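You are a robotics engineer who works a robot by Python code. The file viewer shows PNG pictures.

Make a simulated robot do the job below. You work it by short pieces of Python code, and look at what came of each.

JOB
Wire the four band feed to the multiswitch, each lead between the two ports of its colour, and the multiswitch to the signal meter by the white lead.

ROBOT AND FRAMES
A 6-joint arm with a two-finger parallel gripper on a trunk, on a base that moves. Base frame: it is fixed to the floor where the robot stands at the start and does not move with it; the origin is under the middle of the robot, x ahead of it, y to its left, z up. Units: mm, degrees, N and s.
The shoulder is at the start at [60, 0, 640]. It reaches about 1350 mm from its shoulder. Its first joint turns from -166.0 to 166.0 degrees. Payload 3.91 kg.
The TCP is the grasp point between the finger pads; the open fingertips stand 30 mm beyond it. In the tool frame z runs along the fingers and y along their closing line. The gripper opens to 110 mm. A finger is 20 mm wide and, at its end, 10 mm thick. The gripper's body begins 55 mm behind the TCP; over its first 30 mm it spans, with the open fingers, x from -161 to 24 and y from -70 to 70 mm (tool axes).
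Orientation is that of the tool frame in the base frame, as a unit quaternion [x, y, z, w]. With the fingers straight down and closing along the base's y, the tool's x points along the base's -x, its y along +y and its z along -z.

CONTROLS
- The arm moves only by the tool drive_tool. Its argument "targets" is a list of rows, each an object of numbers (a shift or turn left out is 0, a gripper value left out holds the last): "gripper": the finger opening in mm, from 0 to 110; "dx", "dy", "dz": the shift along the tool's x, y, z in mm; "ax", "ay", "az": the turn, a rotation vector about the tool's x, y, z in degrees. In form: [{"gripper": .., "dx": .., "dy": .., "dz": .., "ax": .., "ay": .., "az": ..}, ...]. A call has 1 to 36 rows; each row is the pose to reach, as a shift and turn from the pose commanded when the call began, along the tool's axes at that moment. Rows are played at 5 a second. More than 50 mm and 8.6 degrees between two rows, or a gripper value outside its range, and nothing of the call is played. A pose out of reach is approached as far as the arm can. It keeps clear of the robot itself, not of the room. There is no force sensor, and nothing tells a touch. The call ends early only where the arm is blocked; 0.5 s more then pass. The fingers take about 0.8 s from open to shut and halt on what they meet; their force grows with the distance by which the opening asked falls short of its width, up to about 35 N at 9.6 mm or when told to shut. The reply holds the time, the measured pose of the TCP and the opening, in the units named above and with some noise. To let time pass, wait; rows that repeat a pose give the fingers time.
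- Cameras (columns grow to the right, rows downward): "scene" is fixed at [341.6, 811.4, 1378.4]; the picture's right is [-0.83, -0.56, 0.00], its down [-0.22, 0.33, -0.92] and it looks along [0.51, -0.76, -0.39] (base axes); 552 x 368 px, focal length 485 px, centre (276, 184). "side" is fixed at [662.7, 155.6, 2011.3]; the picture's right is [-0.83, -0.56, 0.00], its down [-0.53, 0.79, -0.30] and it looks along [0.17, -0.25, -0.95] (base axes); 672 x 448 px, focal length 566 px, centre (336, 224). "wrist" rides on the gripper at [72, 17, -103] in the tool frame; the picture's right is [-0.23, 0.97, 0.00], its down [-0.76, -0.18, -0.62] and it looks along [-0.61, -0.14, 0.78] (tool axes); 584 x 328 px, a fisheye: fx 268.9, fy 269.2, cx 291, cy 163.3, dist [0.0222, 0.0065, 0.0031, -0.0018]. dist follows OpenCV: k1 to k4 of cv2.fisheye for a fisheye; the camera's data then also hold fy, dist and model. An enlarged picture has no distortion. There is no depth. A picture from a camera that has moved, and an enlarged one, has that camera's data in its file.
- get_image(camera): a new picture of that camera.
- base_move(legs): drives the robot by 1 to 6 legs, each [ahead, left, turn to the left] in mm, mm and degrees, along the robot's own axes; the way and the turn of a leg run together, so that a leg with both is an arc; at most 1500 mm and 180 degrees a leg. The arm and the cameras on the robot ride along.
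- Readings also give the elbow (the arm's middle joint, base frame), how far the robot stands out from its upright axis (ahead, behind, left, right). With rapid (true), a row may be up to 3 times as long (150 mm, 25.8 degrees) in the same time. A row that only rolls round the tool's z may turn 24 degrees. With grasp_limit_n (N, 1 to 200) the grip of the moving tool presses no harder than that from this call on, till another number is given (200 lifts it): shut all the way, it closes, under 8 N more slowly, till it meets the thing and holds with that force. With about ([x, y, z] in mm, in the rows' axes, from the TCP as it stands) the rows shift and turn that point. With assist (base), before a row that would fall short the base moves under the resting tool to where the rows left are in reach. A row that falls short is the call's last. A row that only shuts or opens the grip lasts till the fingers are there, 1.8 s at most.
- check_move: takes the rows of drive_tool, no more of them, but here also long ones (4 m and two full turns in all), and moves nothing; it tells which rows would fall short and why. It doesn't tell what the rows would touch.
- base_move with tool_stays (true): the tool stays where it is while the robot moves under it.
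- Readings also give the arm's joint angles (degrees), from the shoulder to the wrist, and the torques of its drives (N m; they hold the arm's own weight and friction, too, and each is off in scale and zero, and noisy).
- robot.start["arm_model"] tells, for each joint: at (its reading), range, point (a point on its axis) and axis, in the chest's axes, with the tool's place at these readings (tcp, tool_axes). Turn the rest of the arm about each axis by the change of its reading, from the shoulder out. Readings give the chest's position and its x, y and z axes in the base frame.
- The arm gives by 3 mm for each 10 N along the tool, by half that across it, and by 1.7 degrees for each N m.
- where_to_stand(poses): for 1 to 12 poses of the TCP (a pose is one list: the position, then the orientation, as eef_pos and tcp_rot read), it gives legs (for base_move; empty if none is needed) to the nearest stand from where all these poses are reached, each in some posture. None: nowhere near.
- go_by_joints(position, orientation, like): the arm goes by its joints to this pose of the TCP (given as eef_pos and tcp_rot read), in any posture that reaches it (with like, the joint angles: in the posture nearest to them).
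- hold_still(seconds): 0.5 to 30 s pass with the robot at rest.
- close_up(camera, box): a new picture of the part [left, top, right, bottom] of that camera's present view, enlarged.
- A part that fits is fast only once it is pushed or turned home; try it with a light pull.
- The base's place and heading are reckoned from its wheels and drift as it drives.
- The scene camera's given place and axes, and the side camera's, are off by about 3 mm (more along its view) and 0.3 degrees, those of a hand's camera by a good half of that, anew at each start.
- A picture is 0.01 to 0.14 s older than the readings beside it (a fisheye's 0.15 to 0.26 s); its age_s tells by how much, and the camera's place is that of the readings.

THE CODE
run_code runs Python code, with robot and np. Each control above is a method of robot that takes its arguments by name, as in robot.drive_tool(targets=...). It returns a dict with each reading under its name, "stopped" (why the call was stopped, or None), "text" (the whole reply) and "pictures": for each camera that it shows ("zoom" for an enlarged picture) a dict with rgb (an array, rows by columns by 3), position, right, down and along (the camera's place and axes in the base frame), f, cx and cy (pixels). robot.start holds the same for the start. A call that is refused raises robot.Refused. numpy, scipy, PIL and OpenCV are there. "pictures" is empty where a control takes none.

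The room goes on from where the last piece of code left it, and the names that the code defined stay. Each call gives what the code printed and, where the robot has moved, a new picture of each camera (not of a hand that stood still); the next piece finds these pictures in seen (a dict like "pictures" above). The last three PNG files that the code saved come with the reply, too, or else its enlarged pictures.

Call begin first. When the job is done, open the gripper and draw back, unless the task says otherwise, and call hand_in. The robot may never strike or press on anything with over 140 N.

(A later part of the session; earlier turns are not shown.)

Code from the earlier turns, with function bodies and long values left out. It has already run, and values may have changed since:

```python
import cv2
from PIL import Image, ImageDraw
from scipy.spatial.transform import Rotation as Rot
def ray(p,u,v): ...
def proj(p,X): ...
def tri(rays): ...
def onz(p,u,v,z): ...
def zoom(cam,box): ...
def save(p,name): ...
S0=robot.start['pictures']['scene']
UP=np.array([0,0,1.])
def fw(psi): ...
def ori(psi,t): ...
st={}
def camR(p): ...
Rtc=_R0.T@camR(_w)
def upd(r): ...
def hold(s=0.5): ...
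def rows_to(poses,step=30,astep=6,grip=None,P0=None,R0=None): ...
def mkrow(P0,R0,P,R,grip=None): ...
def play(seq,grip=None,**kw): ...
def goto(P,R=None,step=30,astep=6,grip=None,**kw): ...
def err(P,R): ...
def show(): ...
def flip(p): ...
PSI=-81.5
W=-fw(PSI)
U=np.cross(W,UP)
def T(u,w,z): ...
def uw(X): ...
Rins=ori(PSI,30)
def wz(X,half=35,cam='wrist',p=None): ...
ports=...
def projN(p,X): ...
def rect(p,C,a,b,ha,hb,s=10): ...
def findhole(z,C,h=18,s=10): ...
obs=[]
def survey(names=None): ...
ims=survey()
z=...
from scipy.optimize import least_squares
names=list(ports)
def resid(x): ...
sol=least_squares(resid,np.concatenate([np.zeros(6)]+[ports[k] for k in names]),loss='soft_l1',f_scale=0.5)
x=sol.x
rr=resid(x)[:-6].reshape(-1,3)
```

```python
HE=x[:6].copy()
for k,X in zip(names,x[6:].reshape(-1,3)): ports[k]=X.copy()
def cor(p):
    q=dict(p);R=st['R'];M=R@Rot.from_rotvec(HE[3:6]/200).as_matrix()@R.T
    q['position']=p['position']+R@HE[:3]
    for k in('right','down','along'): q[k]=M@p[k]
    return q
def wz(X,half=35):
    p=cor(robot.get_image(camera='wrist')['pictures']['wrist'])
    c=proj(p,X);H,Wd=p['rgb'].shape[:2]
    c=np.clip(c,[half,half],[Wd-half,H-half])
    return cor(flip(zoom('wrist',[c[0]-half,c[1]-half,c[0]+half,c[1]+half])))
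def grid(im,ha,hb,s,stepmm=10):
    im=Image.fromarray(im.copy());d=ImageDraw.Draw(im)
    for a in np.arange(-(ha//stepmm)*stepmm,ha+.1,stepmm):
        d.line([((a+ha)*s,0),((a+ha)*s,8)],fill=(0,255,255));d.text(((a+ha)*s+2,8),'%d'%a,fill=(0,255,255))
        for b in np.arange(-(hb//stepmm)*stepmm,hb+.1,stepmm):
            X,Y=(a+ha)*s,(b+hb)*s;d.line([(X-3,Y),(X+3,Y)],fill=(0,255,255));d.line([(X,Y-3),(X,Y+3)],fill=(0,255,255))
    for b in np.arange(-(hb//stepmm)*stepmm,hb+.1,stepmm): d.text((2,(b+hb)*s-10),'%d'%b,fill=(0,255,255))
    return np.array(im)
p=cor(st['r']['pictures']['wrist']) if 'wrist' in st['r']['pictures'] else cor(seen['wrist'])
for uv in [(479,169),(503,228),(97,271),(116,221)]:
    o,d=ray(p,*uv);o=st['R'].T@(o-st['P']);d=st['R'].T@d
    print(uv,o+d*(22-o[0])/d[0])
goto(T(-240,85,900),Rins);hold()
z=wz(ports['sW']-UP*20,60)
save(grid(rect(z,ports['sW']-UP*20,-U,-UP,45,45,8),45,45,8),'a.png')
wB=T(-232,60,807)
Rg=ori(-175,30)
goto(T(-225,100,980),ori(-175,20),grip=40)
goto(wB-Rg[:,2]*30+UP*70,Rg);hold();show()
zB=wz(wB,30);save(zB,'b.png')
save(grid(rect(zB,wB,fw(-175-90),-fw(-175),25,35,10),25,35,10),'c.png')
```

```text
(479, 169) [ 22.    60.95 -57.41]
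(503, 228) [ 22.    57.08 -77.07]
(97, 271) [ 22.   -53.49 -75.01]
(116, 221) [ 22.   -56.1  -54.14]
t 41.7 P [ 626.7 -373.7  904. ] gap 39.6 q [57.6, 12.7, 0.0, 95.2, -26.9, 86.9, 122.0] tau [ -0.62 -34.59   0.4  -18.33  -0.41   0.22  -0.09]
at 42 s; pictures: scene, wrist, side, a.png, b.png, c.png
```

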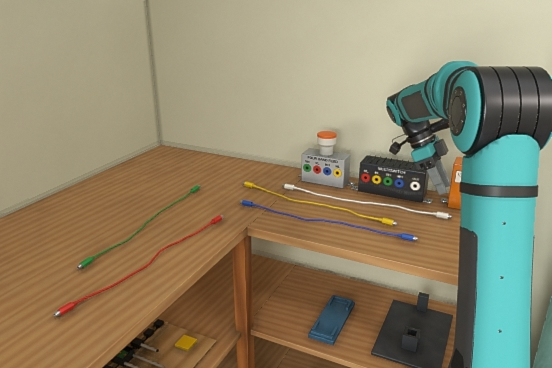

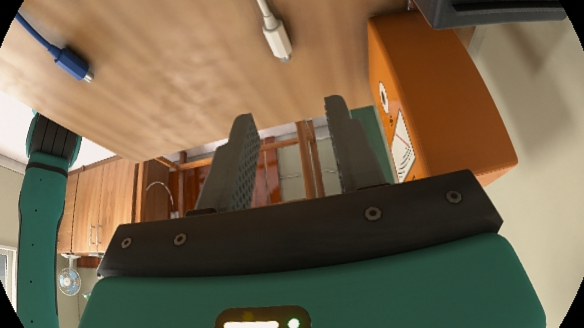

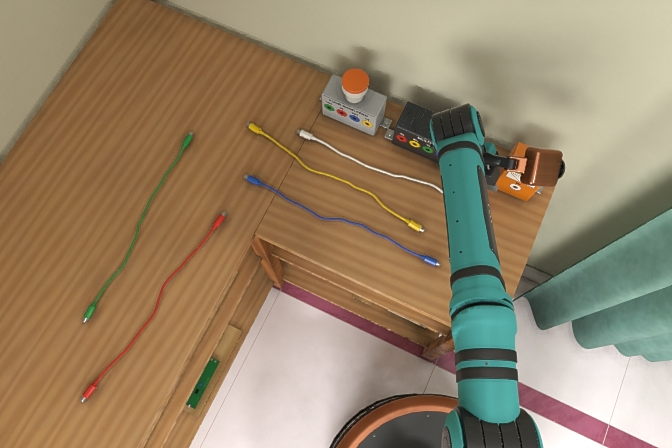

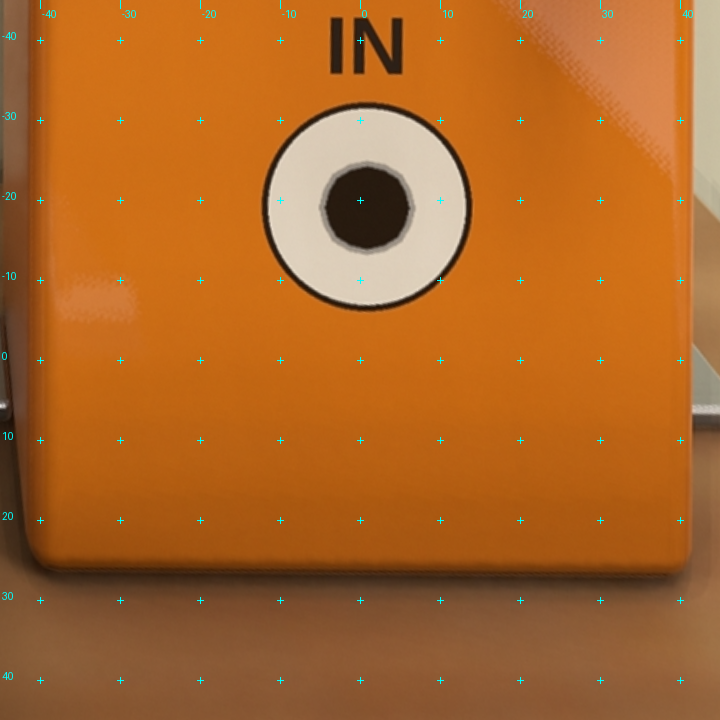

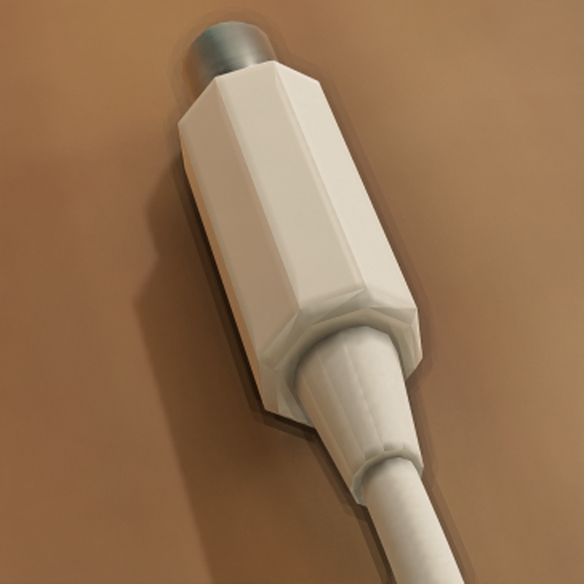

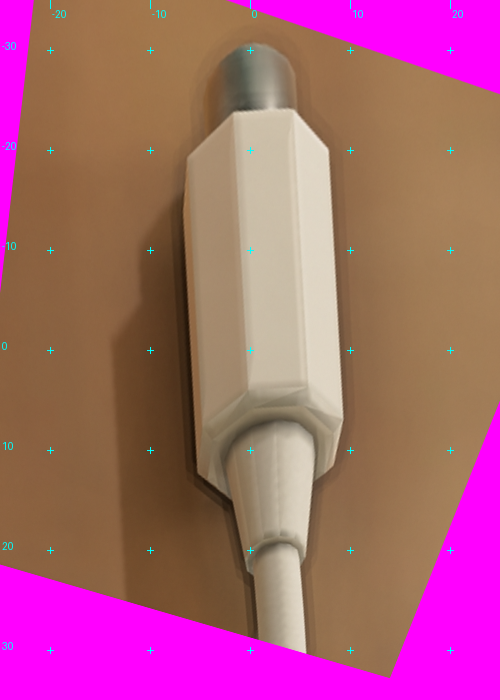

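```python
ZT=803.;LB=26.;AF=7.;RP=4.3;LP=10.
RC=AF/np.cos(np.pi/8)
def plugM(psi,pitch=0,roll=0):
    return Rot.from_euler('ZYX',[psi,-pitch,roll],degrees=True).as_matrix()
def occl(o,X,gap):
    # rays from camera o to points X blocked by fingers?
    ot=st['R'].T@(o-st['P']);Xt=(X-st['P'])@st['R'];D=Xt-ot;hit=np.zeros(len(X),bool)
    for sg in(1,-1):
        ys=sorted([sg*(gap/2-0.6),sg*(gap/2+14)])
        lo=np.array([-11,ys[0],-60]);hi=np.array([11,ys[1],31])
        t1=(lo-ot)/D;t2=(hi-ot)/D
        tn=np.minimum(t1,t2).max(1);tf=np.maximum(t1,t2).min(1)
        hit|=(tn<tf)&(tn<1.0)
    return hit
def edges(C,M,o,pin=True):
    ol=M.T@(o-C);E=[]
    ang=np.radians(22.5+45*np.arange(8));V=np.stack([0*ang,RC*np.cos(ang),RC*np.sin(ang)],1)
    vis=[np.array([0,np.cos(a+np.pi/8),np.sin(a+np.pi/8)])@ol-AF>8 for a in ang]
    ex=np.array([1.,0,0])
    for i in range(8):
        if vis[i] or vis[i-1]:
            for s in np.linspace(-LB+2,-1.5,14): E.append((V[i]+ex*s,ex,0 if not(vis[i] and vis[i-1]) else 1))
        if vis[i]:
            d=V[(i+1)%8]-V[i]
            for s in np.linspace(.2,.8,6):
                E.append((V[i]+d*s,d/np.linalg.norm(d),2))
                E.append((V[i]+d*s-ex*LB,d/np.linalg.norm(d),3))
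    if pin:
        rho=np.hypot(ol[1],ol[2]);a0=np.arctan2(ol[2],ol[1]);da=np.arccos(RP/rho);E2=[]
        for a in(a0-da,a0+da):
            for s in np.linspace(1,LP-1.5,10): E2.append((np.array([s,RP*np.cos(a),RP*np.sin(a)]),ex,4))
        for a in np.linspace(a0-1.1,a0+1.1,14): E2.append((np.array([LP,RP*np.cos(a),RP*np.sin(a)]),np.array([0,-np.sin(a),np.cos(a)]),5))
        for e in E2:
            if ol[0]<0:
                q=e[0]+(ol-e[0])*(e[0][0]/(e[0][0]-ol[0]))
                if np.hypot(q[1],q[2])<RC+.4: continue
            E.append(e)
    return np.array([e[0] for e in E]),np.array([e[1] for e in E]),np.array([e[2] for e in E])
from scipy.ndimage import map_coordinates,gaussian_filter1d
def samp(img,pts): return np.stack([map_coordinates(img[...,c],[pts[...,1]-.5,pts[...,0]-.5],order=1,mode='nearest') for c in range(3)],-1)
def fitplug(z,C,M,prior=None,pin=True,rng=(16,10,6,4,3),wt=(1,.5,1,.5,.7,.4)):
    img=cv2.GaussianBlur(z['rgb'].astype(np.float32),(0,0),1.0);o=z['position']
    for k in rng:
        L,D,ty=edges(C,M,o,pin);X=C+L@M.T
        uv=projN(z,X);ok=~occl(o,X,max(st['gap'],14))&(uv>3).all(1)&(uv<580).all(1);L,D,ty,X,uv=L[ok],D[ok],ty[ok],X[ok],uv[ok]
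        t=projN(z,X+0.1*D@M.T)-uv;t/=np.linalg.norm(t,axis=1)[:,None];n=np.stack([-t[:,1],t[:,0]],1)
        ss=np.arange(-k-1,k+1.1,.5)
        pr=sum(samp(img,uv[:,None]+n[:,None]*ss[None,:,None]+t[:,None]*j) for j in(-4,-2,0,2,4))/5
        g=np.linalg.norm(np.gradient(pr,axis=1),axis=2)*2
        j=(np.sqrt(g)*np.exp(-.5*(ss/(1.2*k))**2)).argmax(1);gm=g[np.arange(len(j)),j]
        tg=uv+n*ss[j][:,None];w=np.clip(gm/4,0,1)*np.array(wt)[ty]
        def pose(v): return C+v[:3],Rot.from_rotvec(v[3:]/20).as_matrix()@M
        def f(v):
            C2,M2=pose(v);e=((projN(z,C2+L@M2.T)-tg)*n).sum(1)
            sc=max(1,k/4);e=np.sign(e)*sc*np.sqrt(np.log1p((e/sc)**2))
            return np.concatenate([e*w,v*0.05,prior(C2,M2) if prior else []])
        s=least_squares(f,np.zeros(6),diff_step=None);C,M=pose(s.x)
    e=((projN(z,C+L@M.T)-tg)*n).sum(1)
    return C,M,dict(uv=projN(z,C+L@M.T),tg=tg,e=e,ty=ty,w=w)
def overlay(z,info,extra=(),sc=1.5):
    im=Image.fromarray(z['rgb']).resize((int(584*sc),int(584*sc)),Image.BICUBIC);d=ImageDraw.Draw(im)
    if info:
        for u,v in info['uv']*sc: d.ellipse([u-1.2,v-1.2,u+1.2,v+1.2],fill=(255,0,255))
    for pts,col in extra:
        for u,v in projN(z,np.array(pts))*sc: d.ellipse([u-1.2,v-1.2,u+1.2,v+1.2],fill=col)
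    return np.array(im)
def eul(M): e=Rot.from_matrix(M).as_euler('ZYX',degrees=True);return np.array([e[0],-e[1],e[2]])
def tableprior(C,M): return [(C[2]-ZT-7)*1,eul(M)[1]*0.5,eul(M)[2]*0.1]
C0=onz(zB,246,68,ZT+14);C1=onz(zB,332,297,ZT+14);print(np.linalg.norm(C0-C1));psi=np.degrees(np.arctan2(*(C0-C1)[1::-1]))
C,M,info=fitplug(zB,C0-7*UP,plugM(psi),tableprior)
print(C,uw(C),eul(M),[np.round(info['e'][info['ty']==i].mean(),1) for i in range(6)],np.median(abs(info['e'])))
save(overlay(zB,info),'a.png')
```

```text
25.86196551457912
[ 595.7  -375.96  807.05] [-248.94   61.51  807.05] [-171.48    3.18   -0.1 ] [np.float64(0.1), np.float64(-0.1), np.float64(-0.0), np.float64(0.1), np.float64(-1.0), np.float64(0.0)] 0.4923959290885357
at 42 s; pictures: a.png
```

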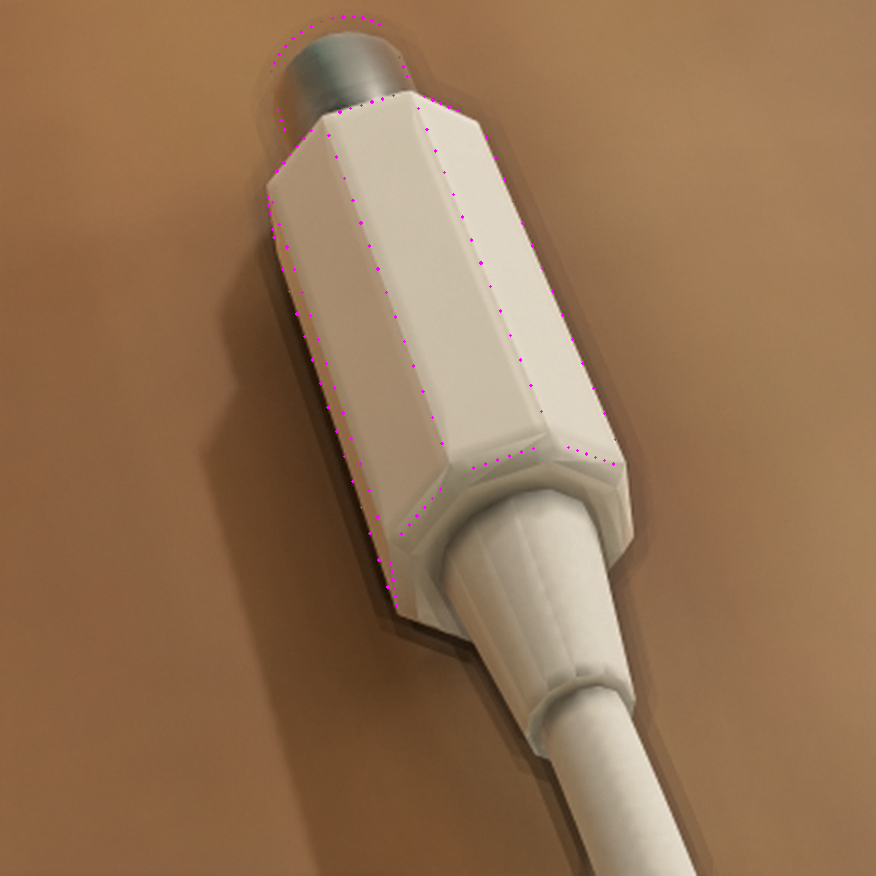

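```python
Cw,Mw=C,M
goto(T(-225,110,950),ori(-130,25));goto(T(-255,55,880),Rins,grip=70);hold()
zS=wz(Cw-Mw[:,0]*10,40)
a=fw(-171.5);Cm=np.array([Cw[0],Cw[1],810])-a*3
vd=Cm-zS['position'];b=np.cross(vd,a);b/=np.linalg.norm(b);b*=-np.sign(b[2])
save(grid(rect(zS,Cm,a,b,38,16,14),38,16,14,5),'a.png');save(zS,'b.png');print(np.linalg.norm(vd),b)
```

```text
165.0025836863049 [-0.11  0.75 -0.66]
at 46 s; pictures: scene, wrist, side, a.png, b.png
```

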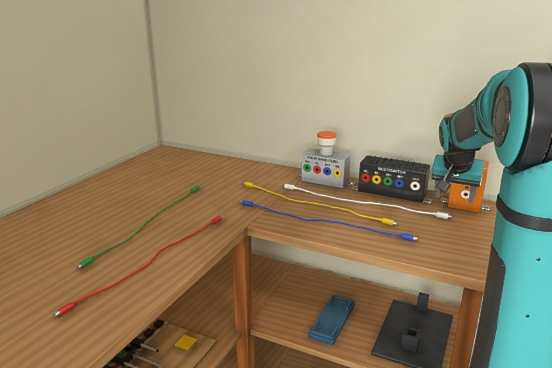

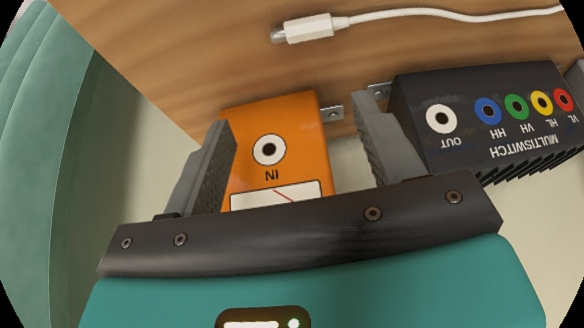

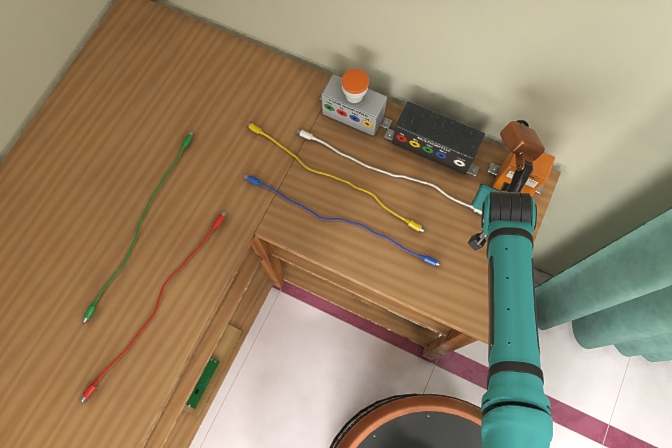

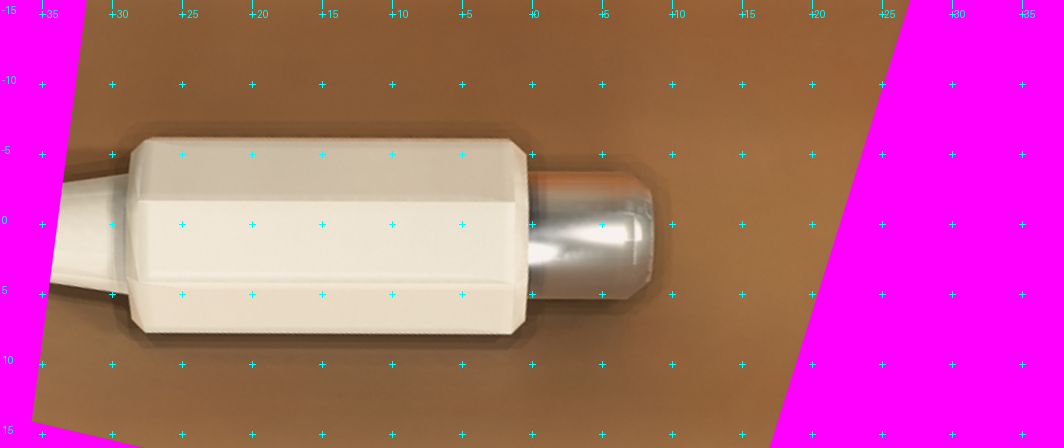

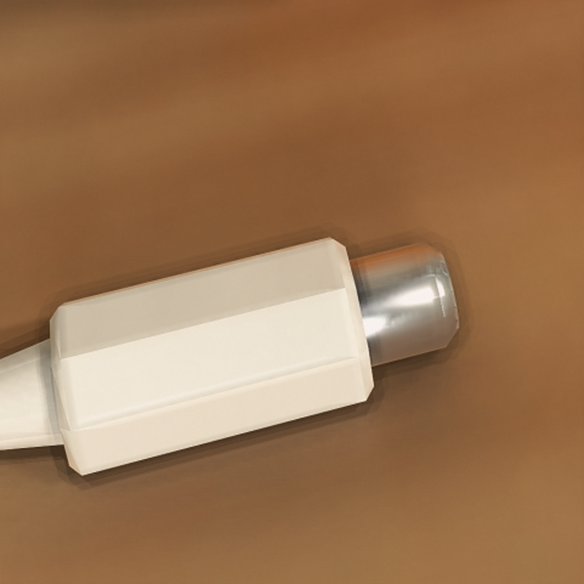

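```python
RP=4.5;LP=8.4;ZT=802.5
GF,GU=27.,-25.
def tcp_for(C,psi): return C-fw(psi)*GF-UP*GU
def settle(P,R,tol=0.35,n=3,**kw):
    for i in range(n):
        e,a=err(P,R)
        if np.linalg.norm(e)<tol and np.linalg.norm(a)<0.25: break
        goto(P,R,**kw)
    return err(P,R)
def tableprior(C,M): return [(C[2]-ZT-7)*1.5,eul(M)[1]*2,eul(M)[2]*0.1]
def lookplug(C,M,name='a.png',prior=tableprior,rng=(24,16,10,6,4,3),half=40):
    z=wz(C-M[:,0]*8,half);st['z']=z
    C,M,info=fitplug(z,C,M,prior,rng=rng,wt=(1,.5,1,.15,.7,.6))
    print('plug',C,'uw',uw(C),'eul',eul(M),'res',np.round(np.median(abs(info['e'])),2),np.round(np.mean(abs(info['e'])<1.5),2))
    if name: save(overlay(z,info,sc=1.2),name)
    return C,M
C=np.array([Cw[0],Cw[1],809.5])-a*4.6;psi=-171.5;M=plugM(psi)
goto(T(-225,110,950),ori(-130,25),grip=30);Rg=ori(psi,30)
goto(tcp_for(C,psi)+UP*80,Rg);goto(tcp_for(C,psi)+UP*25,Rg);hold()
print(err(tcp_for(C,psi)+UP*25,Rg))
C,M=lookplug(C,M)
```

```text
(array([-1.35,  0.51, -1.9 ]), array([-0.2 ,  0.35, -0.12]))
plug [ 599.32 -375.53  809.23] uw [-245.29   61.41  809.23] eul [-172.1     0.21   -2.68] res 0.52 0.79
at 52 s; pictures: scene, wrist, side, a.png
```

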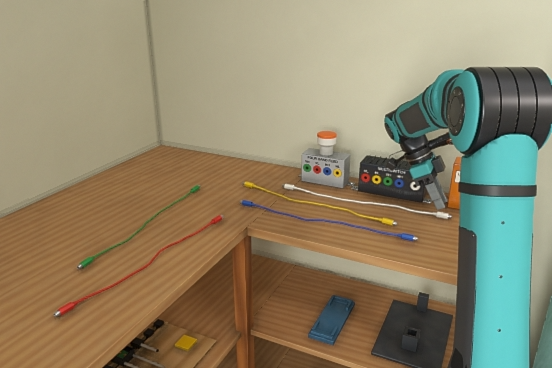

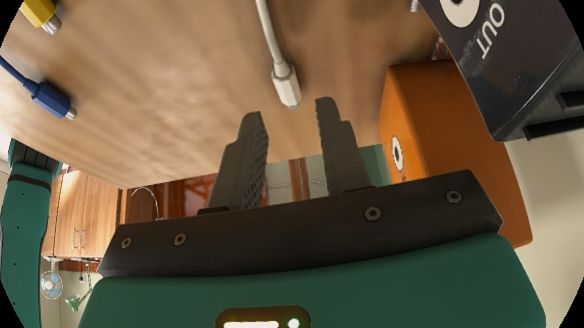

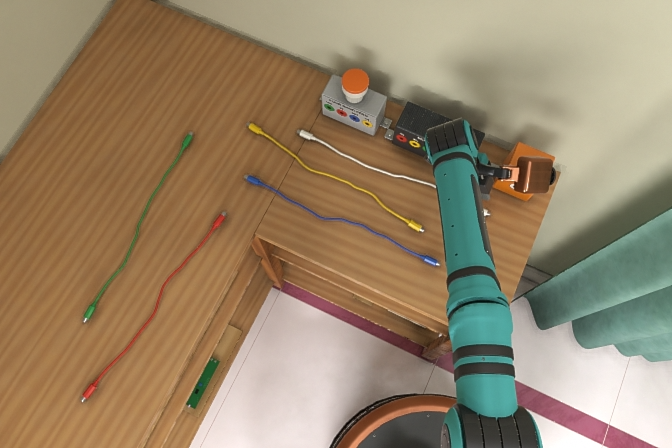

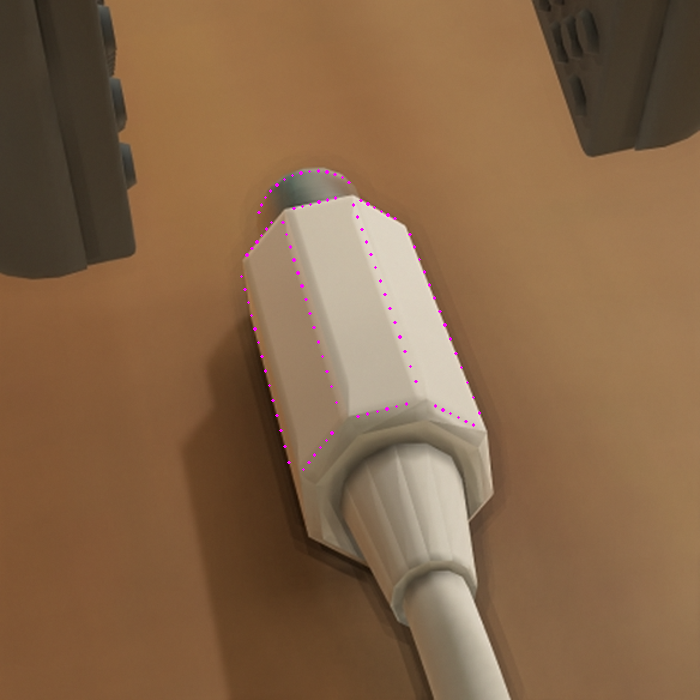

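```python
psi=eul(M)[0];Rg=ori(psi,30);Pg=tcp_for(C,psi)
print(settle(Pg+UP*10,Rg));show()
goto(Pg+UP*1,Rg,step=5);print(err(Pg,Rg));show()
C,M=lookplug(C,M,None)
def tl(v): return st['P']+st['R']@np.array(v,float)
def fingerpts():
    g=st['gap']/2
    return [tl([10,s*g,z]) for s in(1,-1) for z in np.arange(10,30.1,2)]+[tl([x,s*g,30]) for s in(1,-1) for x in np.arange(-10,10.1,2)]+[tl([10,s*(g+y),30]) for s in(1,-1) for y in np.arange(0,10.1,2)]
z=wz(C-M[:,0]*10,55)
save(overlay(z,None,[(fingerpts(),(0,255,0))]),'a.png')
print(err(tcp_for(C,psi),Rg))
```

```text
(array([ 0.97,  0.49, -0.97]), array([ 0.19,  0.52, -0.11]))
t 53.9 P [ 625.1 -372.3  845.2] gap 29.8 q [57.6, 13.4, 0.0, 100.4, -27.3, 79.9, 122.0] tau [ -0.74 -33.92   0.21 -18.1   -0.44   0.35  -0.11]
(array([-0.63, -0.01, -0.17]), array([-0.21, -0.59, -0.11]))
t 54.9 P [ 626.7 -371.8  834.4] gap 29.8 q [57.4, 14.2, 0.0, 100.8, -27.9, 79.8, 122.6] tau [ -0.22 -34.91   0.41 -17.34  -0.44   0.22  -0.02]
plug [ 593.95 -377.21  806.26] uw [-250.86   60.54  806.26] eul [-171.72    0.82   -0.12] res 0.25 0.9
(array([-6.01, -1.7 , -3.14]), array([-0.21, -0.59, -0.11]))
at 55 s; pictures: scene, wrist, side, a.png
```

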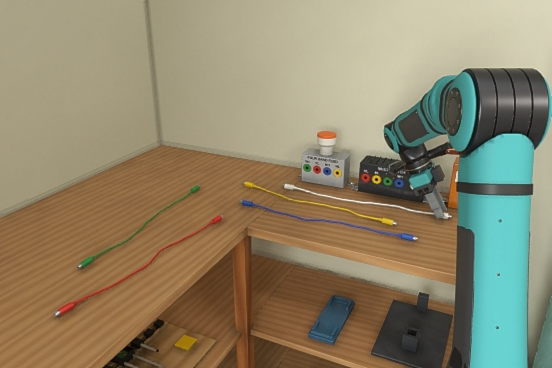

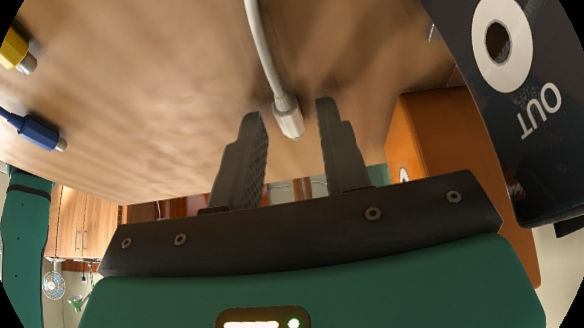

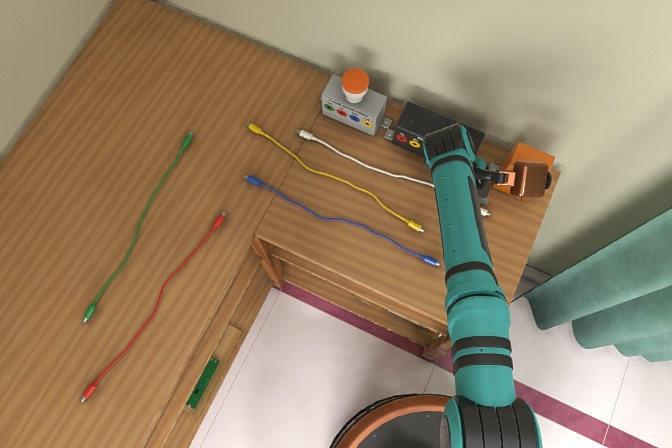

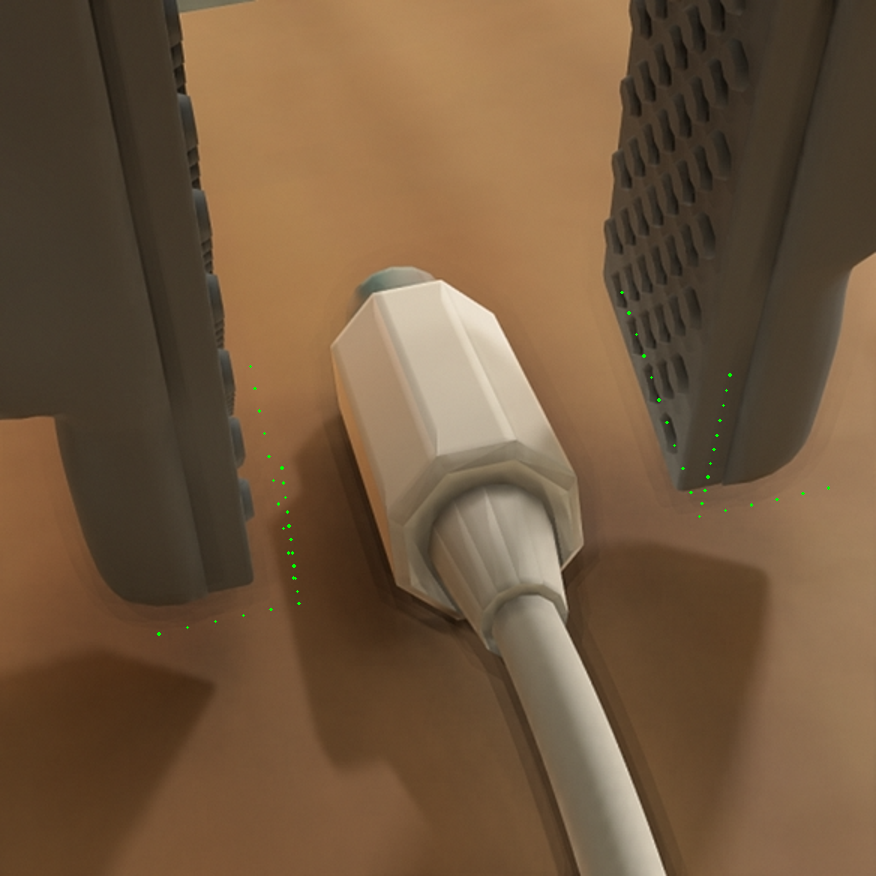

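```python
prev=None
for o in obs:
    v=o['R'].T@(o['o']-o['P'])
    if prev is None or np.linalg.norm(v-prev)>1e-6: print(v)
    prev=v
p=robot.get_image(camera='wrist')['pictures']['wrist'];print('now',st['R'].T@(p['position']-st['P']))
FZ={}
Pnow=st['P'].copy()
for g in (30,60):
    upd(robot.drive_tool(targets=[{'gripper':g}]*3));hold()
    p=robot.get_image(camera='wrist')['pictures']['wrist'];print('now',st['R'].T@(p['position']-st['P']),st['gap'])
    ims=[]
    for s in(1,-1):
        X=tl([10,s*st['gap']/2,30]);c=proj(p,X)
        z=flip(zoom('wrist',[c[0]-30,c[1]-30,c[0]+30,c[1]+30]));FZ[(g,s)]=(z,st['P'].copy(),st['R'].copy(),st['gap'])
        im=np.clip(z['rgb'].astype(float)*1.8,0,255).astype(np.uint8);ims.append(im);print(g,s,proj(z,X))
    save(np.hstack(ims),'f%d.png'%g)
```

```text
[  71.57   17.69 -103.9 ]
[  73.94   17.76 -104.98]
[  70.86   17.26 -104.47]
[  72.65   16.54 -105.07]
[  70.81   17.4  -104.11]
[  69.91   18.83 -103.78]
[  74.42   18.65 -104.81]
[  74.02   18.51 -105.55]
[  70.9    18.46 -103.86]
[  73.05   18.21 -104.85]
[  72.07   18.76 -104.61]
now [  71.37   18.18 -104.61]
now [  71.29   18.17 -104.56] 29.8
30 1 [295.7  280.67]
30 -1 [286.29 279.95]
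now [  71.63   18.49 -104.28] 59.9
60 1 [299.85 279.8 ]
60 -1 [283.52 279.15]
at 58 s; pictures: scene, wrist, side, f30.png, f60.png
```

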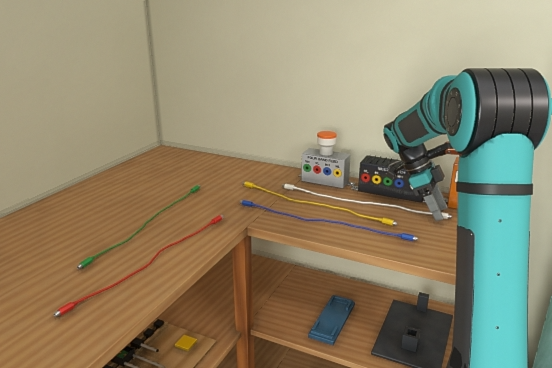

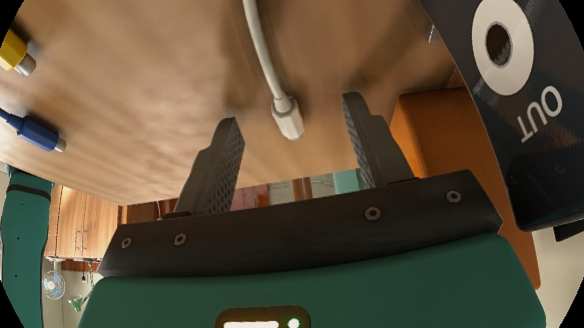

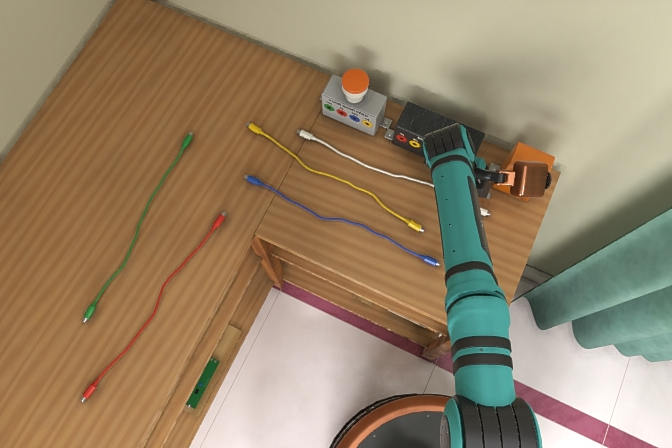

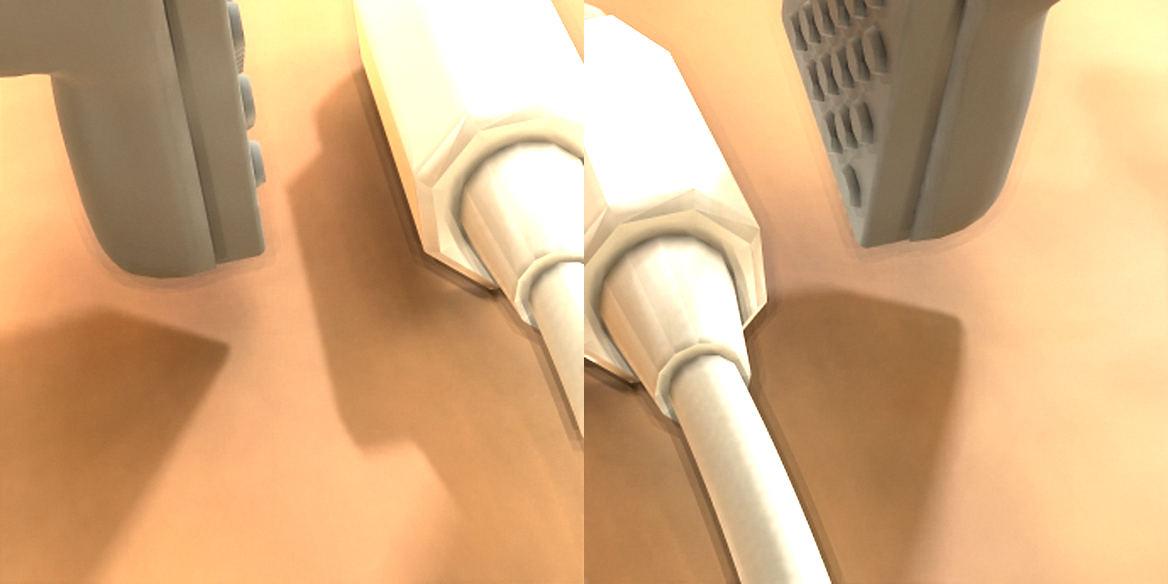

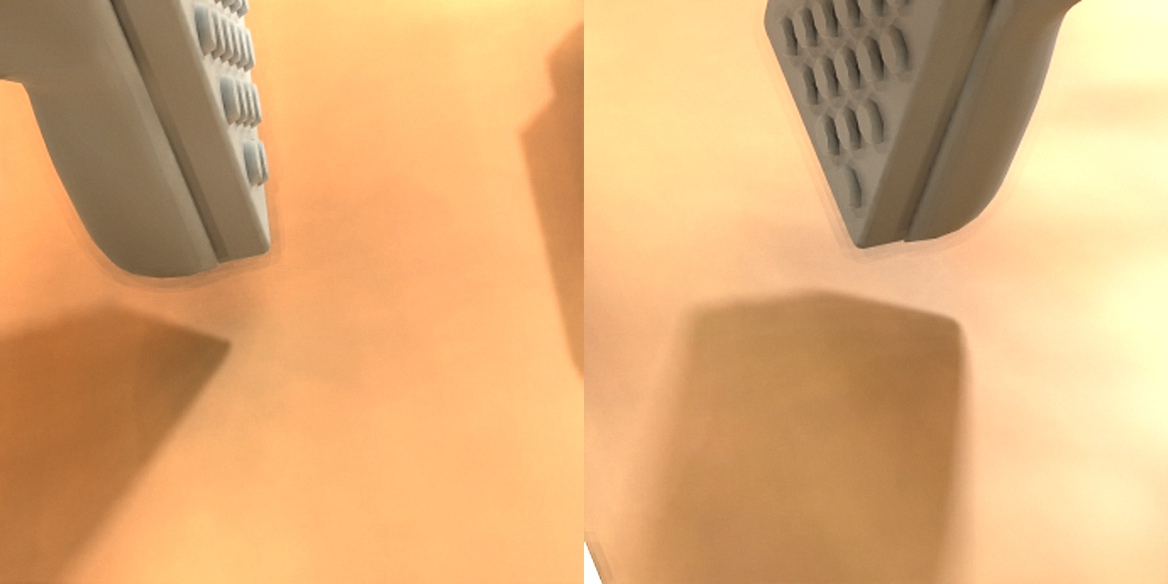

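```python
pix={(30,1):(264,254.5),(30,-1):(279,248.5),(60,1):(269,253.5),(60,-1):(277,248.5)}
def unflipR(z): return camR(dict(right=-z['right'],down=-z['down'],along=z['along']))
rays=[]
for k,uv in pix.items():
    z,P_,R_,g=FZ[k];Rt=unflipR(z)@Rtc.T;d=Rt.T@ray(z,*uv)[1];rays.append((k[1],g,d))
    print(k,d,np.degrees(Rot.from_matrix(R_.T@Rt).as_rotvec()))
def f(v):
    dR=Rot.from_rotvec([v[4]/200,0,v[5]/200]).as_matrix()
    return np.concatenate([np.cross(np.array([10,s*(g/2+v[3]),30])-v[:3],dR@d) for s,g,d in rays]+[v[4:6]*0.1])
s_=least_squares(f,[72,17,-103,0.7,0,0]);print(s_.x,np.degrees(s_.x[4:]/200),f(s_.x))
r=st['r'];print(r['text'])
Rq=Rot.from_quat(r['tcp_rot']).as_matrix();Rc_=camR(p)@Rtc.T
print(np.degrees(Rot.from_matrix(Rq.T@Rc_).as_rotvec()),Rq.T@(p['position']-st['P']),Rc_.T@(p['position']-st['P']))
am=robot.start['arm_model']
def FK(q,r):
    Rm=np.eye(3);t=np.zeros(3)
    for i in range(7):
        ax=np.array(am['axis'][i]);
        if np.linalg.norm(ax)<.5: continue
        Ri=Rot.from_rotvec(ax/np.linalg.norm(ax)*np.radians(q[i]-am['at'][i])).as_matrix();pt=np.array(am['point'][i])
        t=t+Rm@(pt-Ri@pt);Rm=Rm@Ri
    A=np.array(r['chest axes']).T
    return np.array(r['chest position'])+A@(Rm@np.array(am['tcp'])+t),A@Rm@np.array(am['tool_axes']).T
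Pf,Rf=FK(r['joint angles'],r);print(Pf,np.degrees(Rot.from_matrix(Rq.T@Rf).as_rotvec()))
```

```text
(30, 1) [-0.43 -0.01  0.9 ] [ 0.18 -0.02 -0.03]
(30, -1) [-0.42 -0.22  0.88] [ 0.18 -0.02 -0.03]
(60, 1) [-0.42  0.09  0.9 ] [ 0.28 -0.19  0.05]
(60, -1) [-0.41 -0.31  0.86] [ 0.28 -0.19  0.05]
[  73.05   16.83 -103.62    0.84   -0.12   -0.07] [-0.03 -0.02] [-0.03 -0.01 -0.01 -0.02 -0.02 -0.02  0.03  0.01  0.01  0.03  0.01  0.02 -0.01 -0.01]
time_s: 57.6
eef_pos: [627.2, -371.7, 834.5]
tcp_rot: [0.962, 0.069, -0.262, 0.016]
finger_gap: 59.9
joint angles: [57.4, 14.2, 0.0, 100.7, -27.9, 79.9, 122.6]
joint torques: [-0.63, -35.16, 0.5, -17.78, -0.43, 0.3, -0.06]
elbow: [456.1, 79.5, 1202.1]
robot x, y, heading: [289.3, 243.6, -0.2]
stands out: [518.0, 305.0, 305.0, 694.0]
chest position: [355.0, 239.8, 639.1]
chest axes: [[0.9999, -0.0111, -0.0026], [0.0111, 0.9999, 0.0027], [0.0026, -0.0027, 1.0]]
[ 0.28 -0.19  0.05] [  71.63   18.49 -104.28] [  71.3    17.92 -104.6 ]
[ 624.85 -372.41  836.92] [-0.01  0.08  0.21]
at 58 s; pictures: none, as the robot has not moved
```

```python
PTC=np.array([73.05,16.83,-103.62])
def cor(p): return p
def upd(r):
    st['r']=r;st['Pe']=np.array(r['eef_pos'],float);st['Re']=Rot.from_quat(r['tcp_rot']).as_matrix()
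    p=r.get('pictures',{}).get('wrist') or robot.get_image(camera='wrist')['pictures']['wrist']
    st['R']=camR(p)@Rtc.T;st['P']=p['position']-st['R']@PTC
    st['gap']=r['finger_gap'];st['q']=r['joint angles'];st['tau']=np.array(r['joint torques'])
    if r.get('stopped'): print('STOPPED',r['stopped'],r['text'])
    return r
def show(): print('t',st['r']['time_s'],'P',st['P'],'Pe-P',st['Pe']-st['P'],'dR',np.degrees(Rot.from_matrix(st['Re']@st['R'].T).as_rotvec()),'gap',st['gap'],'q',st['q'],'tau',st['tau'])
def grip(g,n=3,**kw): return upd(robot.drive_tool(targets=[{'gripper':g}]*n,**kw))
def flatprior(C,M): return [(C[2]-ZT-7)*0.1,eul(M)[1]*3,eul(M)[2]*0.1]
grip(28);show()
C,M=lookplug(C,M,None,flatprior);print(err(tcp_for(C,psi),Rg))
for i in range(2):
    e,a_=err(tcp_for(C,psi),Rg)
    goto(st['P']+e*(0.6 if i==0 else 1),st['R'],step=3);show()
    C,M=lookplug(C,M,None,flatprior,rng=(16,10,6,4,3));print(err(tcp_for(C,psi),Rg))
z=wz(C-M[:,0]*10,55)
save(overlay(z,None,[(fingerpts(),(0,255,0))]),'a.png')
```

```text
t 58.6 P [ 628.43 -372.11  837.43] Pe-P [ 0.77 -0.69 -1.23] dR [-0.09 -0.19  0.13] gap 27.8 q [57.4, 14.1, 0.0, 100.8, -28.0, 79.6, 122.8] tau [ -0.49 -34.9    0.41 -17.53  -0.43   0.26  -0.05]
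plug [ 594.95 -374.98  806.74] uw [-249.54   62.59  806.74] eul [-171.8     0.23   -0.01] res 0.03 0.92
(array([-6.74,  0.83, -5.69]), array([ 0.02, -0.51, -0.07]))
t 59.5 P [ 622.96 -371.86  833.56] Pe-P [ 0.54  0.66 -2.46] dR [-0.13 -0.16 -0.02] gap 27.8 q [57.6, 13.9, 0.0, 101.6, -28.1, 79.0, 122.9] tau [ -0.96 -34.23   0.44 -17.55  -0.42   0.17   0.  ]
plug [ 594.15 -376.48  807.1 ] uw [-250.56   61.23  807.1 ] eul [-171.71    0.3    -0.01] res 0.06 0.86
(array([-2.07, -0.9 , -1.46]), array([ 0.  , -0.48, -0.1 ]))
t 59.9 P [ 622.98 -371.78  833.51] Pe-P [ 0.52  0.68 -2.41] dR [-0.11 -0.14  0.08] gap 27.2 q [57.6, 13.9, 0.0, 101.6, -28.1, 78.9, 122.8] tau [  1.01 -32.94   0.22 -15.09  -0.56   0.55  -0.14]
plug [ 593.79 -376.34  806.95] uw [-250.89   61.42  806.95] eul [-171.73    0.22    0.05] res 0.04 0.86
(array([-2.45, -0.84, -1.57]), array([ 0.  , -0.46, -0.12]))
at 60 s; pictures: scene, wrist, side, a.png
```

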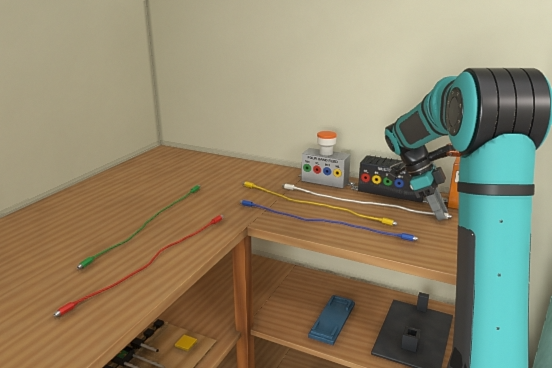

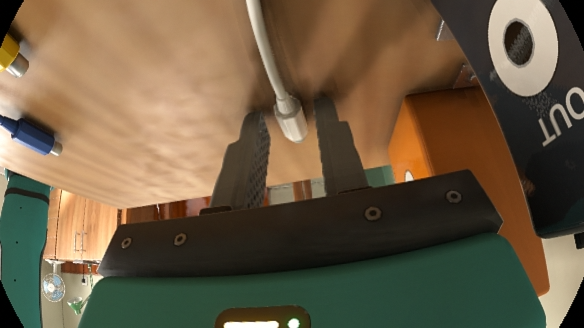

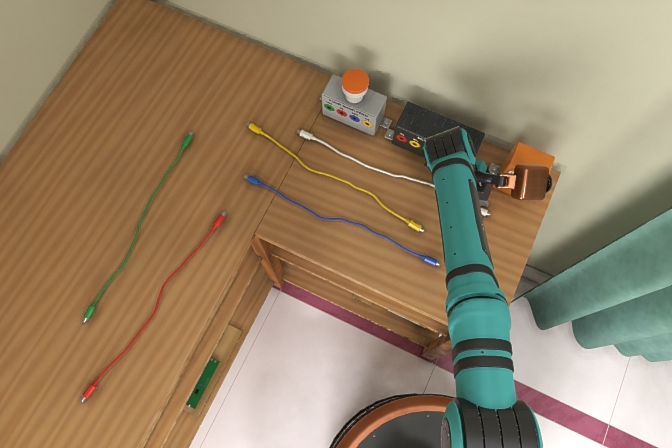

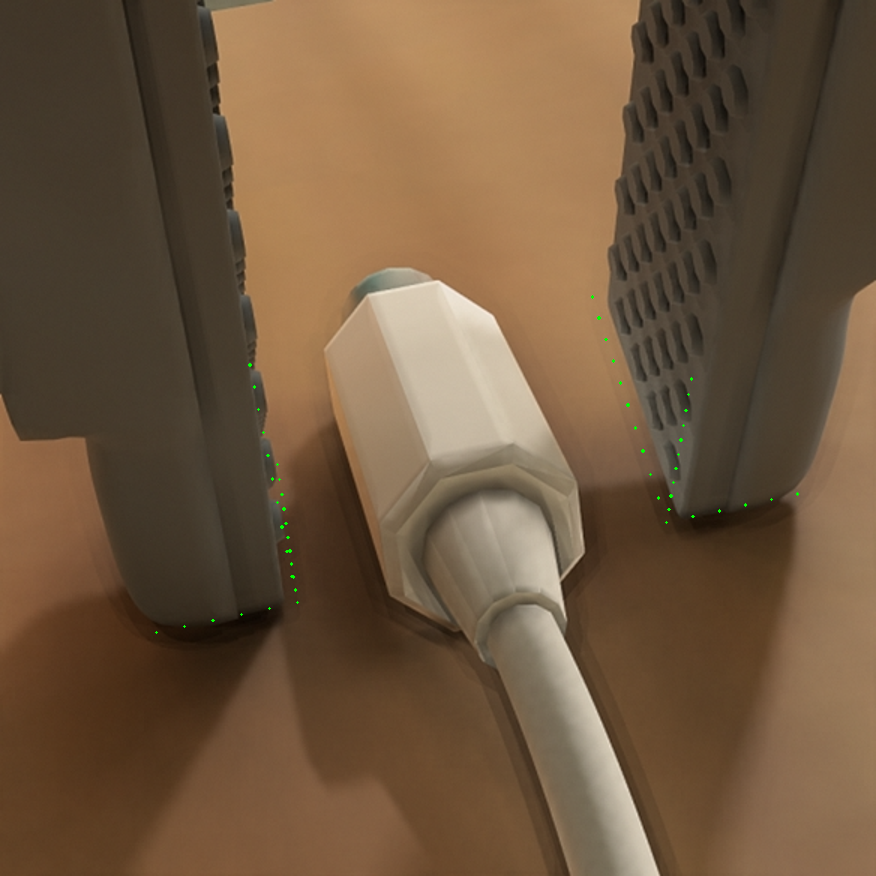

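```python
goto(st['P']+UP*2.5+np.array([1.0,0,0]),st['R']);show()
C,M=lookplug(C,M,None,flatprior,rng=(10,6,4,3));print('rel',(C-st['P'])@fw(psi),(C-st['P'])[2])
grip(16,2);grip(0,3);show()
C,M=lookplug(C,M,'a.png',flatprior,rng=(16,10,6,4,3));print('rel',(C-st['P'])@fw(psi),(C-st['P'])[2])
Ct=st['R'].T@(C-st['P']);Mt=st['R'].T@M;print(Ct)
goto(st['P']+UP*45+W*10,st['R'],step=10);hold();show()
def inhand(name='b.png',pw=0.5):
    C0=st['P']+st['R']@Ct;M0=st['R']@Mt
    def pr(C,M): return [(st['R'].T@(C-st['P']))[1]*1,*(np.degrees(Rot.from_matrix(M0.T@M).as_rotvec())*[0.1,pw,0.1]),*((C-C0)*0.02)]
    C,M=lookplug(C0,M0,name,pr,rng=(12,8,5,3,3))
    print('in tool',st['R'].T@(C-st['P']),'turn',np.degrees(Rot.from_matrix(M0.T@M).as_rotvec()))
    return C,M
C,M=inhand()
z=wz(C,35)
zs=zoom('scene',[*(proj(S0,C)-[46,38]),*(proj(S0,C)+[46,23])]);save(zs,'c.png')
```

```text
t 60.5 P [ 622.35 -371.64  833.75] Pe-P [-1.15 -0.66 -1.95] dR [-0.13  0.06  0.03] gap 27.6 q [57.8, 13.9, 0.0, 101.5, -27.9, 79.0, 122.6] tau [ -1.06 -34.45   0.48 -17.7   -0.49   0.36  -0.03]
plug [ 594.6  -376.    807.11] uw [-250.04   61.64  807.11] eul [-171.77    0.2    -0.08] res 0.02 0.84
rel 28.08412459645251 -26.640035999380075
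t 62.2 P [ 622.24 -371.28  832.88] Pe-P [-0.94 -0.62 -0.48] dR [-0.13 -0.06 -0.14] gap 12.4 q [57.7, 13.9, 0.0, 101.5, -27.9, 79.2, 122.6] tau [ -0.48 -33.73   0.35 -17.44  -0.33   0.33  -0.06]
plug [ 597.73 -374.74  807.52] uw [-246.75   62.42  807.52] eul [-172.04    0.16   -1.89] res 0.96 0.56
rel 24.75434848184788 -25.36027931540366
[-8.54  0.14 34.39]
t 64.2 P [ 621.54 -363.36  878.9 ] Pe-P [-1.04  0.06 -2.9 ] dR [-0.16 -0.07 -0.09] gap 12.4 q [57.4, 11.8, 0.0, 99.3, -27.5, 83.1, 120.9] tau [ -0.74 -33.18   0.41 -18.16  -0.44   0.32  -0.14]
plug [ 592.85 -366.81  851.59] uw [-250.41   70.99  851.59] eul [-171.45    1.43   -0.06] res 0.43 0.93
in tool [-11.12  -0.41  38.17] turn [ 1.86 -1.28  0.61]
at 64 s; pictures: scene, wrist, side, a.png, b.png, c.png
```

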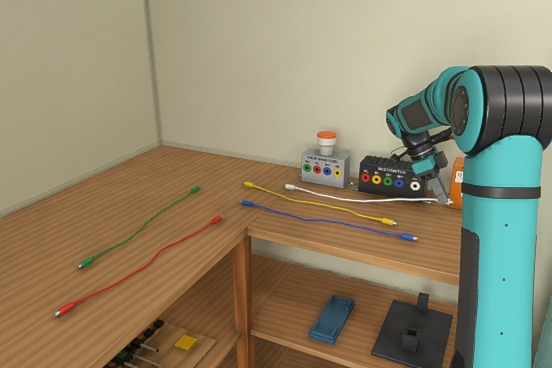

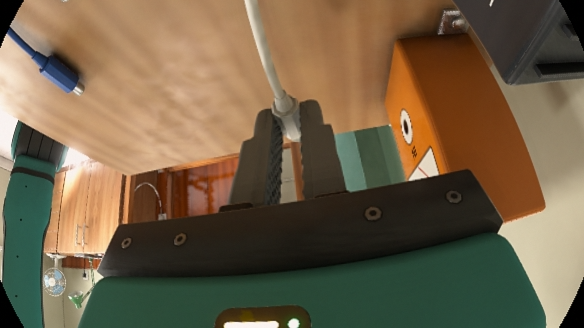

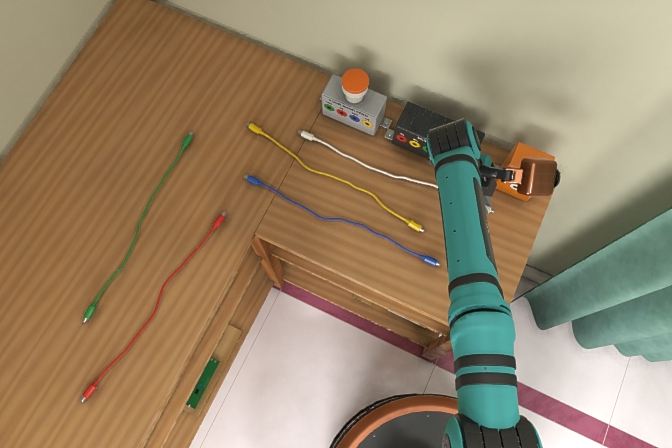

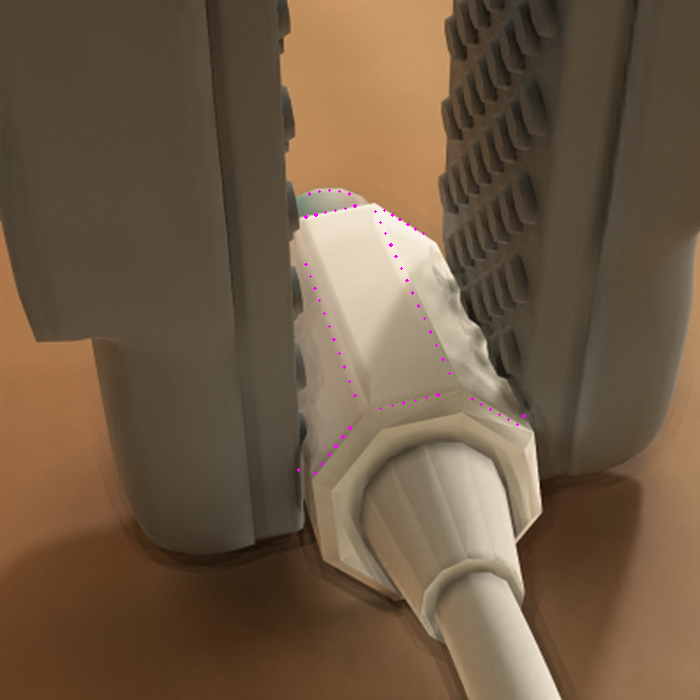

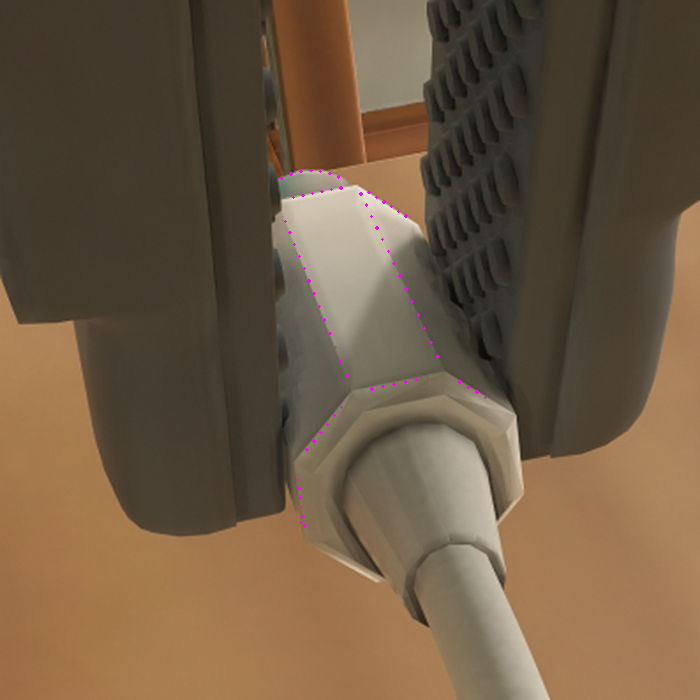

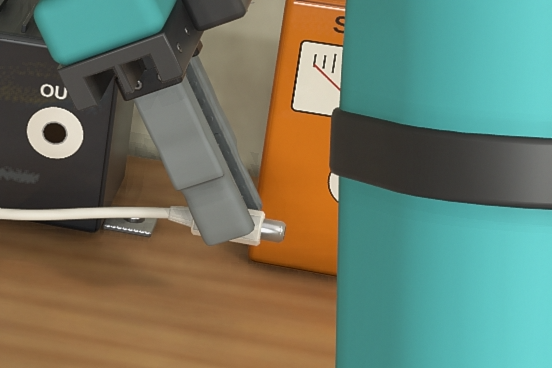

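```python
Ct=st['R'].T@(C-st['P']);Mt=st['R'].T@M
def wire_plug(C,M):
    ang=np.radians(22.5+45*np.arange(9));V=np.stack([0*ang,RC*np.cos(ang),RC*np.sin(ang)],1);Ls=[V,V-[LB,0,0]]
    a=np.linspace(0,2*np.pi,25);Ls.append(np.stack([0*a+LP,RP*np.cos(a),RP*np.sin(a)],1));Ls.append(np.stack([0*a+10,3.2*np.cos(a),3.2*np.sin(a)],1))
    return [C+L@M.T for L in Ls]
def wire_fing():
    g=st['gap']/2;out=[]
    for y in(g,-g,-g-10): out.append(np.array([tl([10,y,-20]),tl([10,y,30]),tl([-10,y,30]),tl([-10,y,-20])]))
    return out
def drawwire(z,wires,ctr,sh=(0,0),half=90,sc=5):
    c=proj(z,ctr)+sh;x0,y0=int(c[0]-half),int(c[1]-half*.75)
    im=Image.fromarray(z['rgb']).crop((x0,y0,x0+2*half,y0+int(1.5*half))).resize((2*half*sc,int(1.5*half)*sc),Image.BICUBIC);d=ImageDraw.Draw(im)
    for Ls,col in wires:
        for L in Ls: d.line([tuple(v) for v in (projN(z,L)+sh-[x0,y0])*sc],fill=col)
    return np.array(im)
print(proj(zs,C),proj(zs,tl([10,-16,30])))
sh=np.array([207.5,246.5])-proj(zs,tl([10,-16.2,30]))
save(drawwire(zs,[(wire_fing(),(0,255,0)),(wire_plug(C,M),(255,0,255))],C-M[:,0]*12,sh),'a.png');print(sh)
```

```text
[273.28 227.67] [211.86 239.58]
[-4.29  6.74]
at 64 s; pictures: a.png
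```

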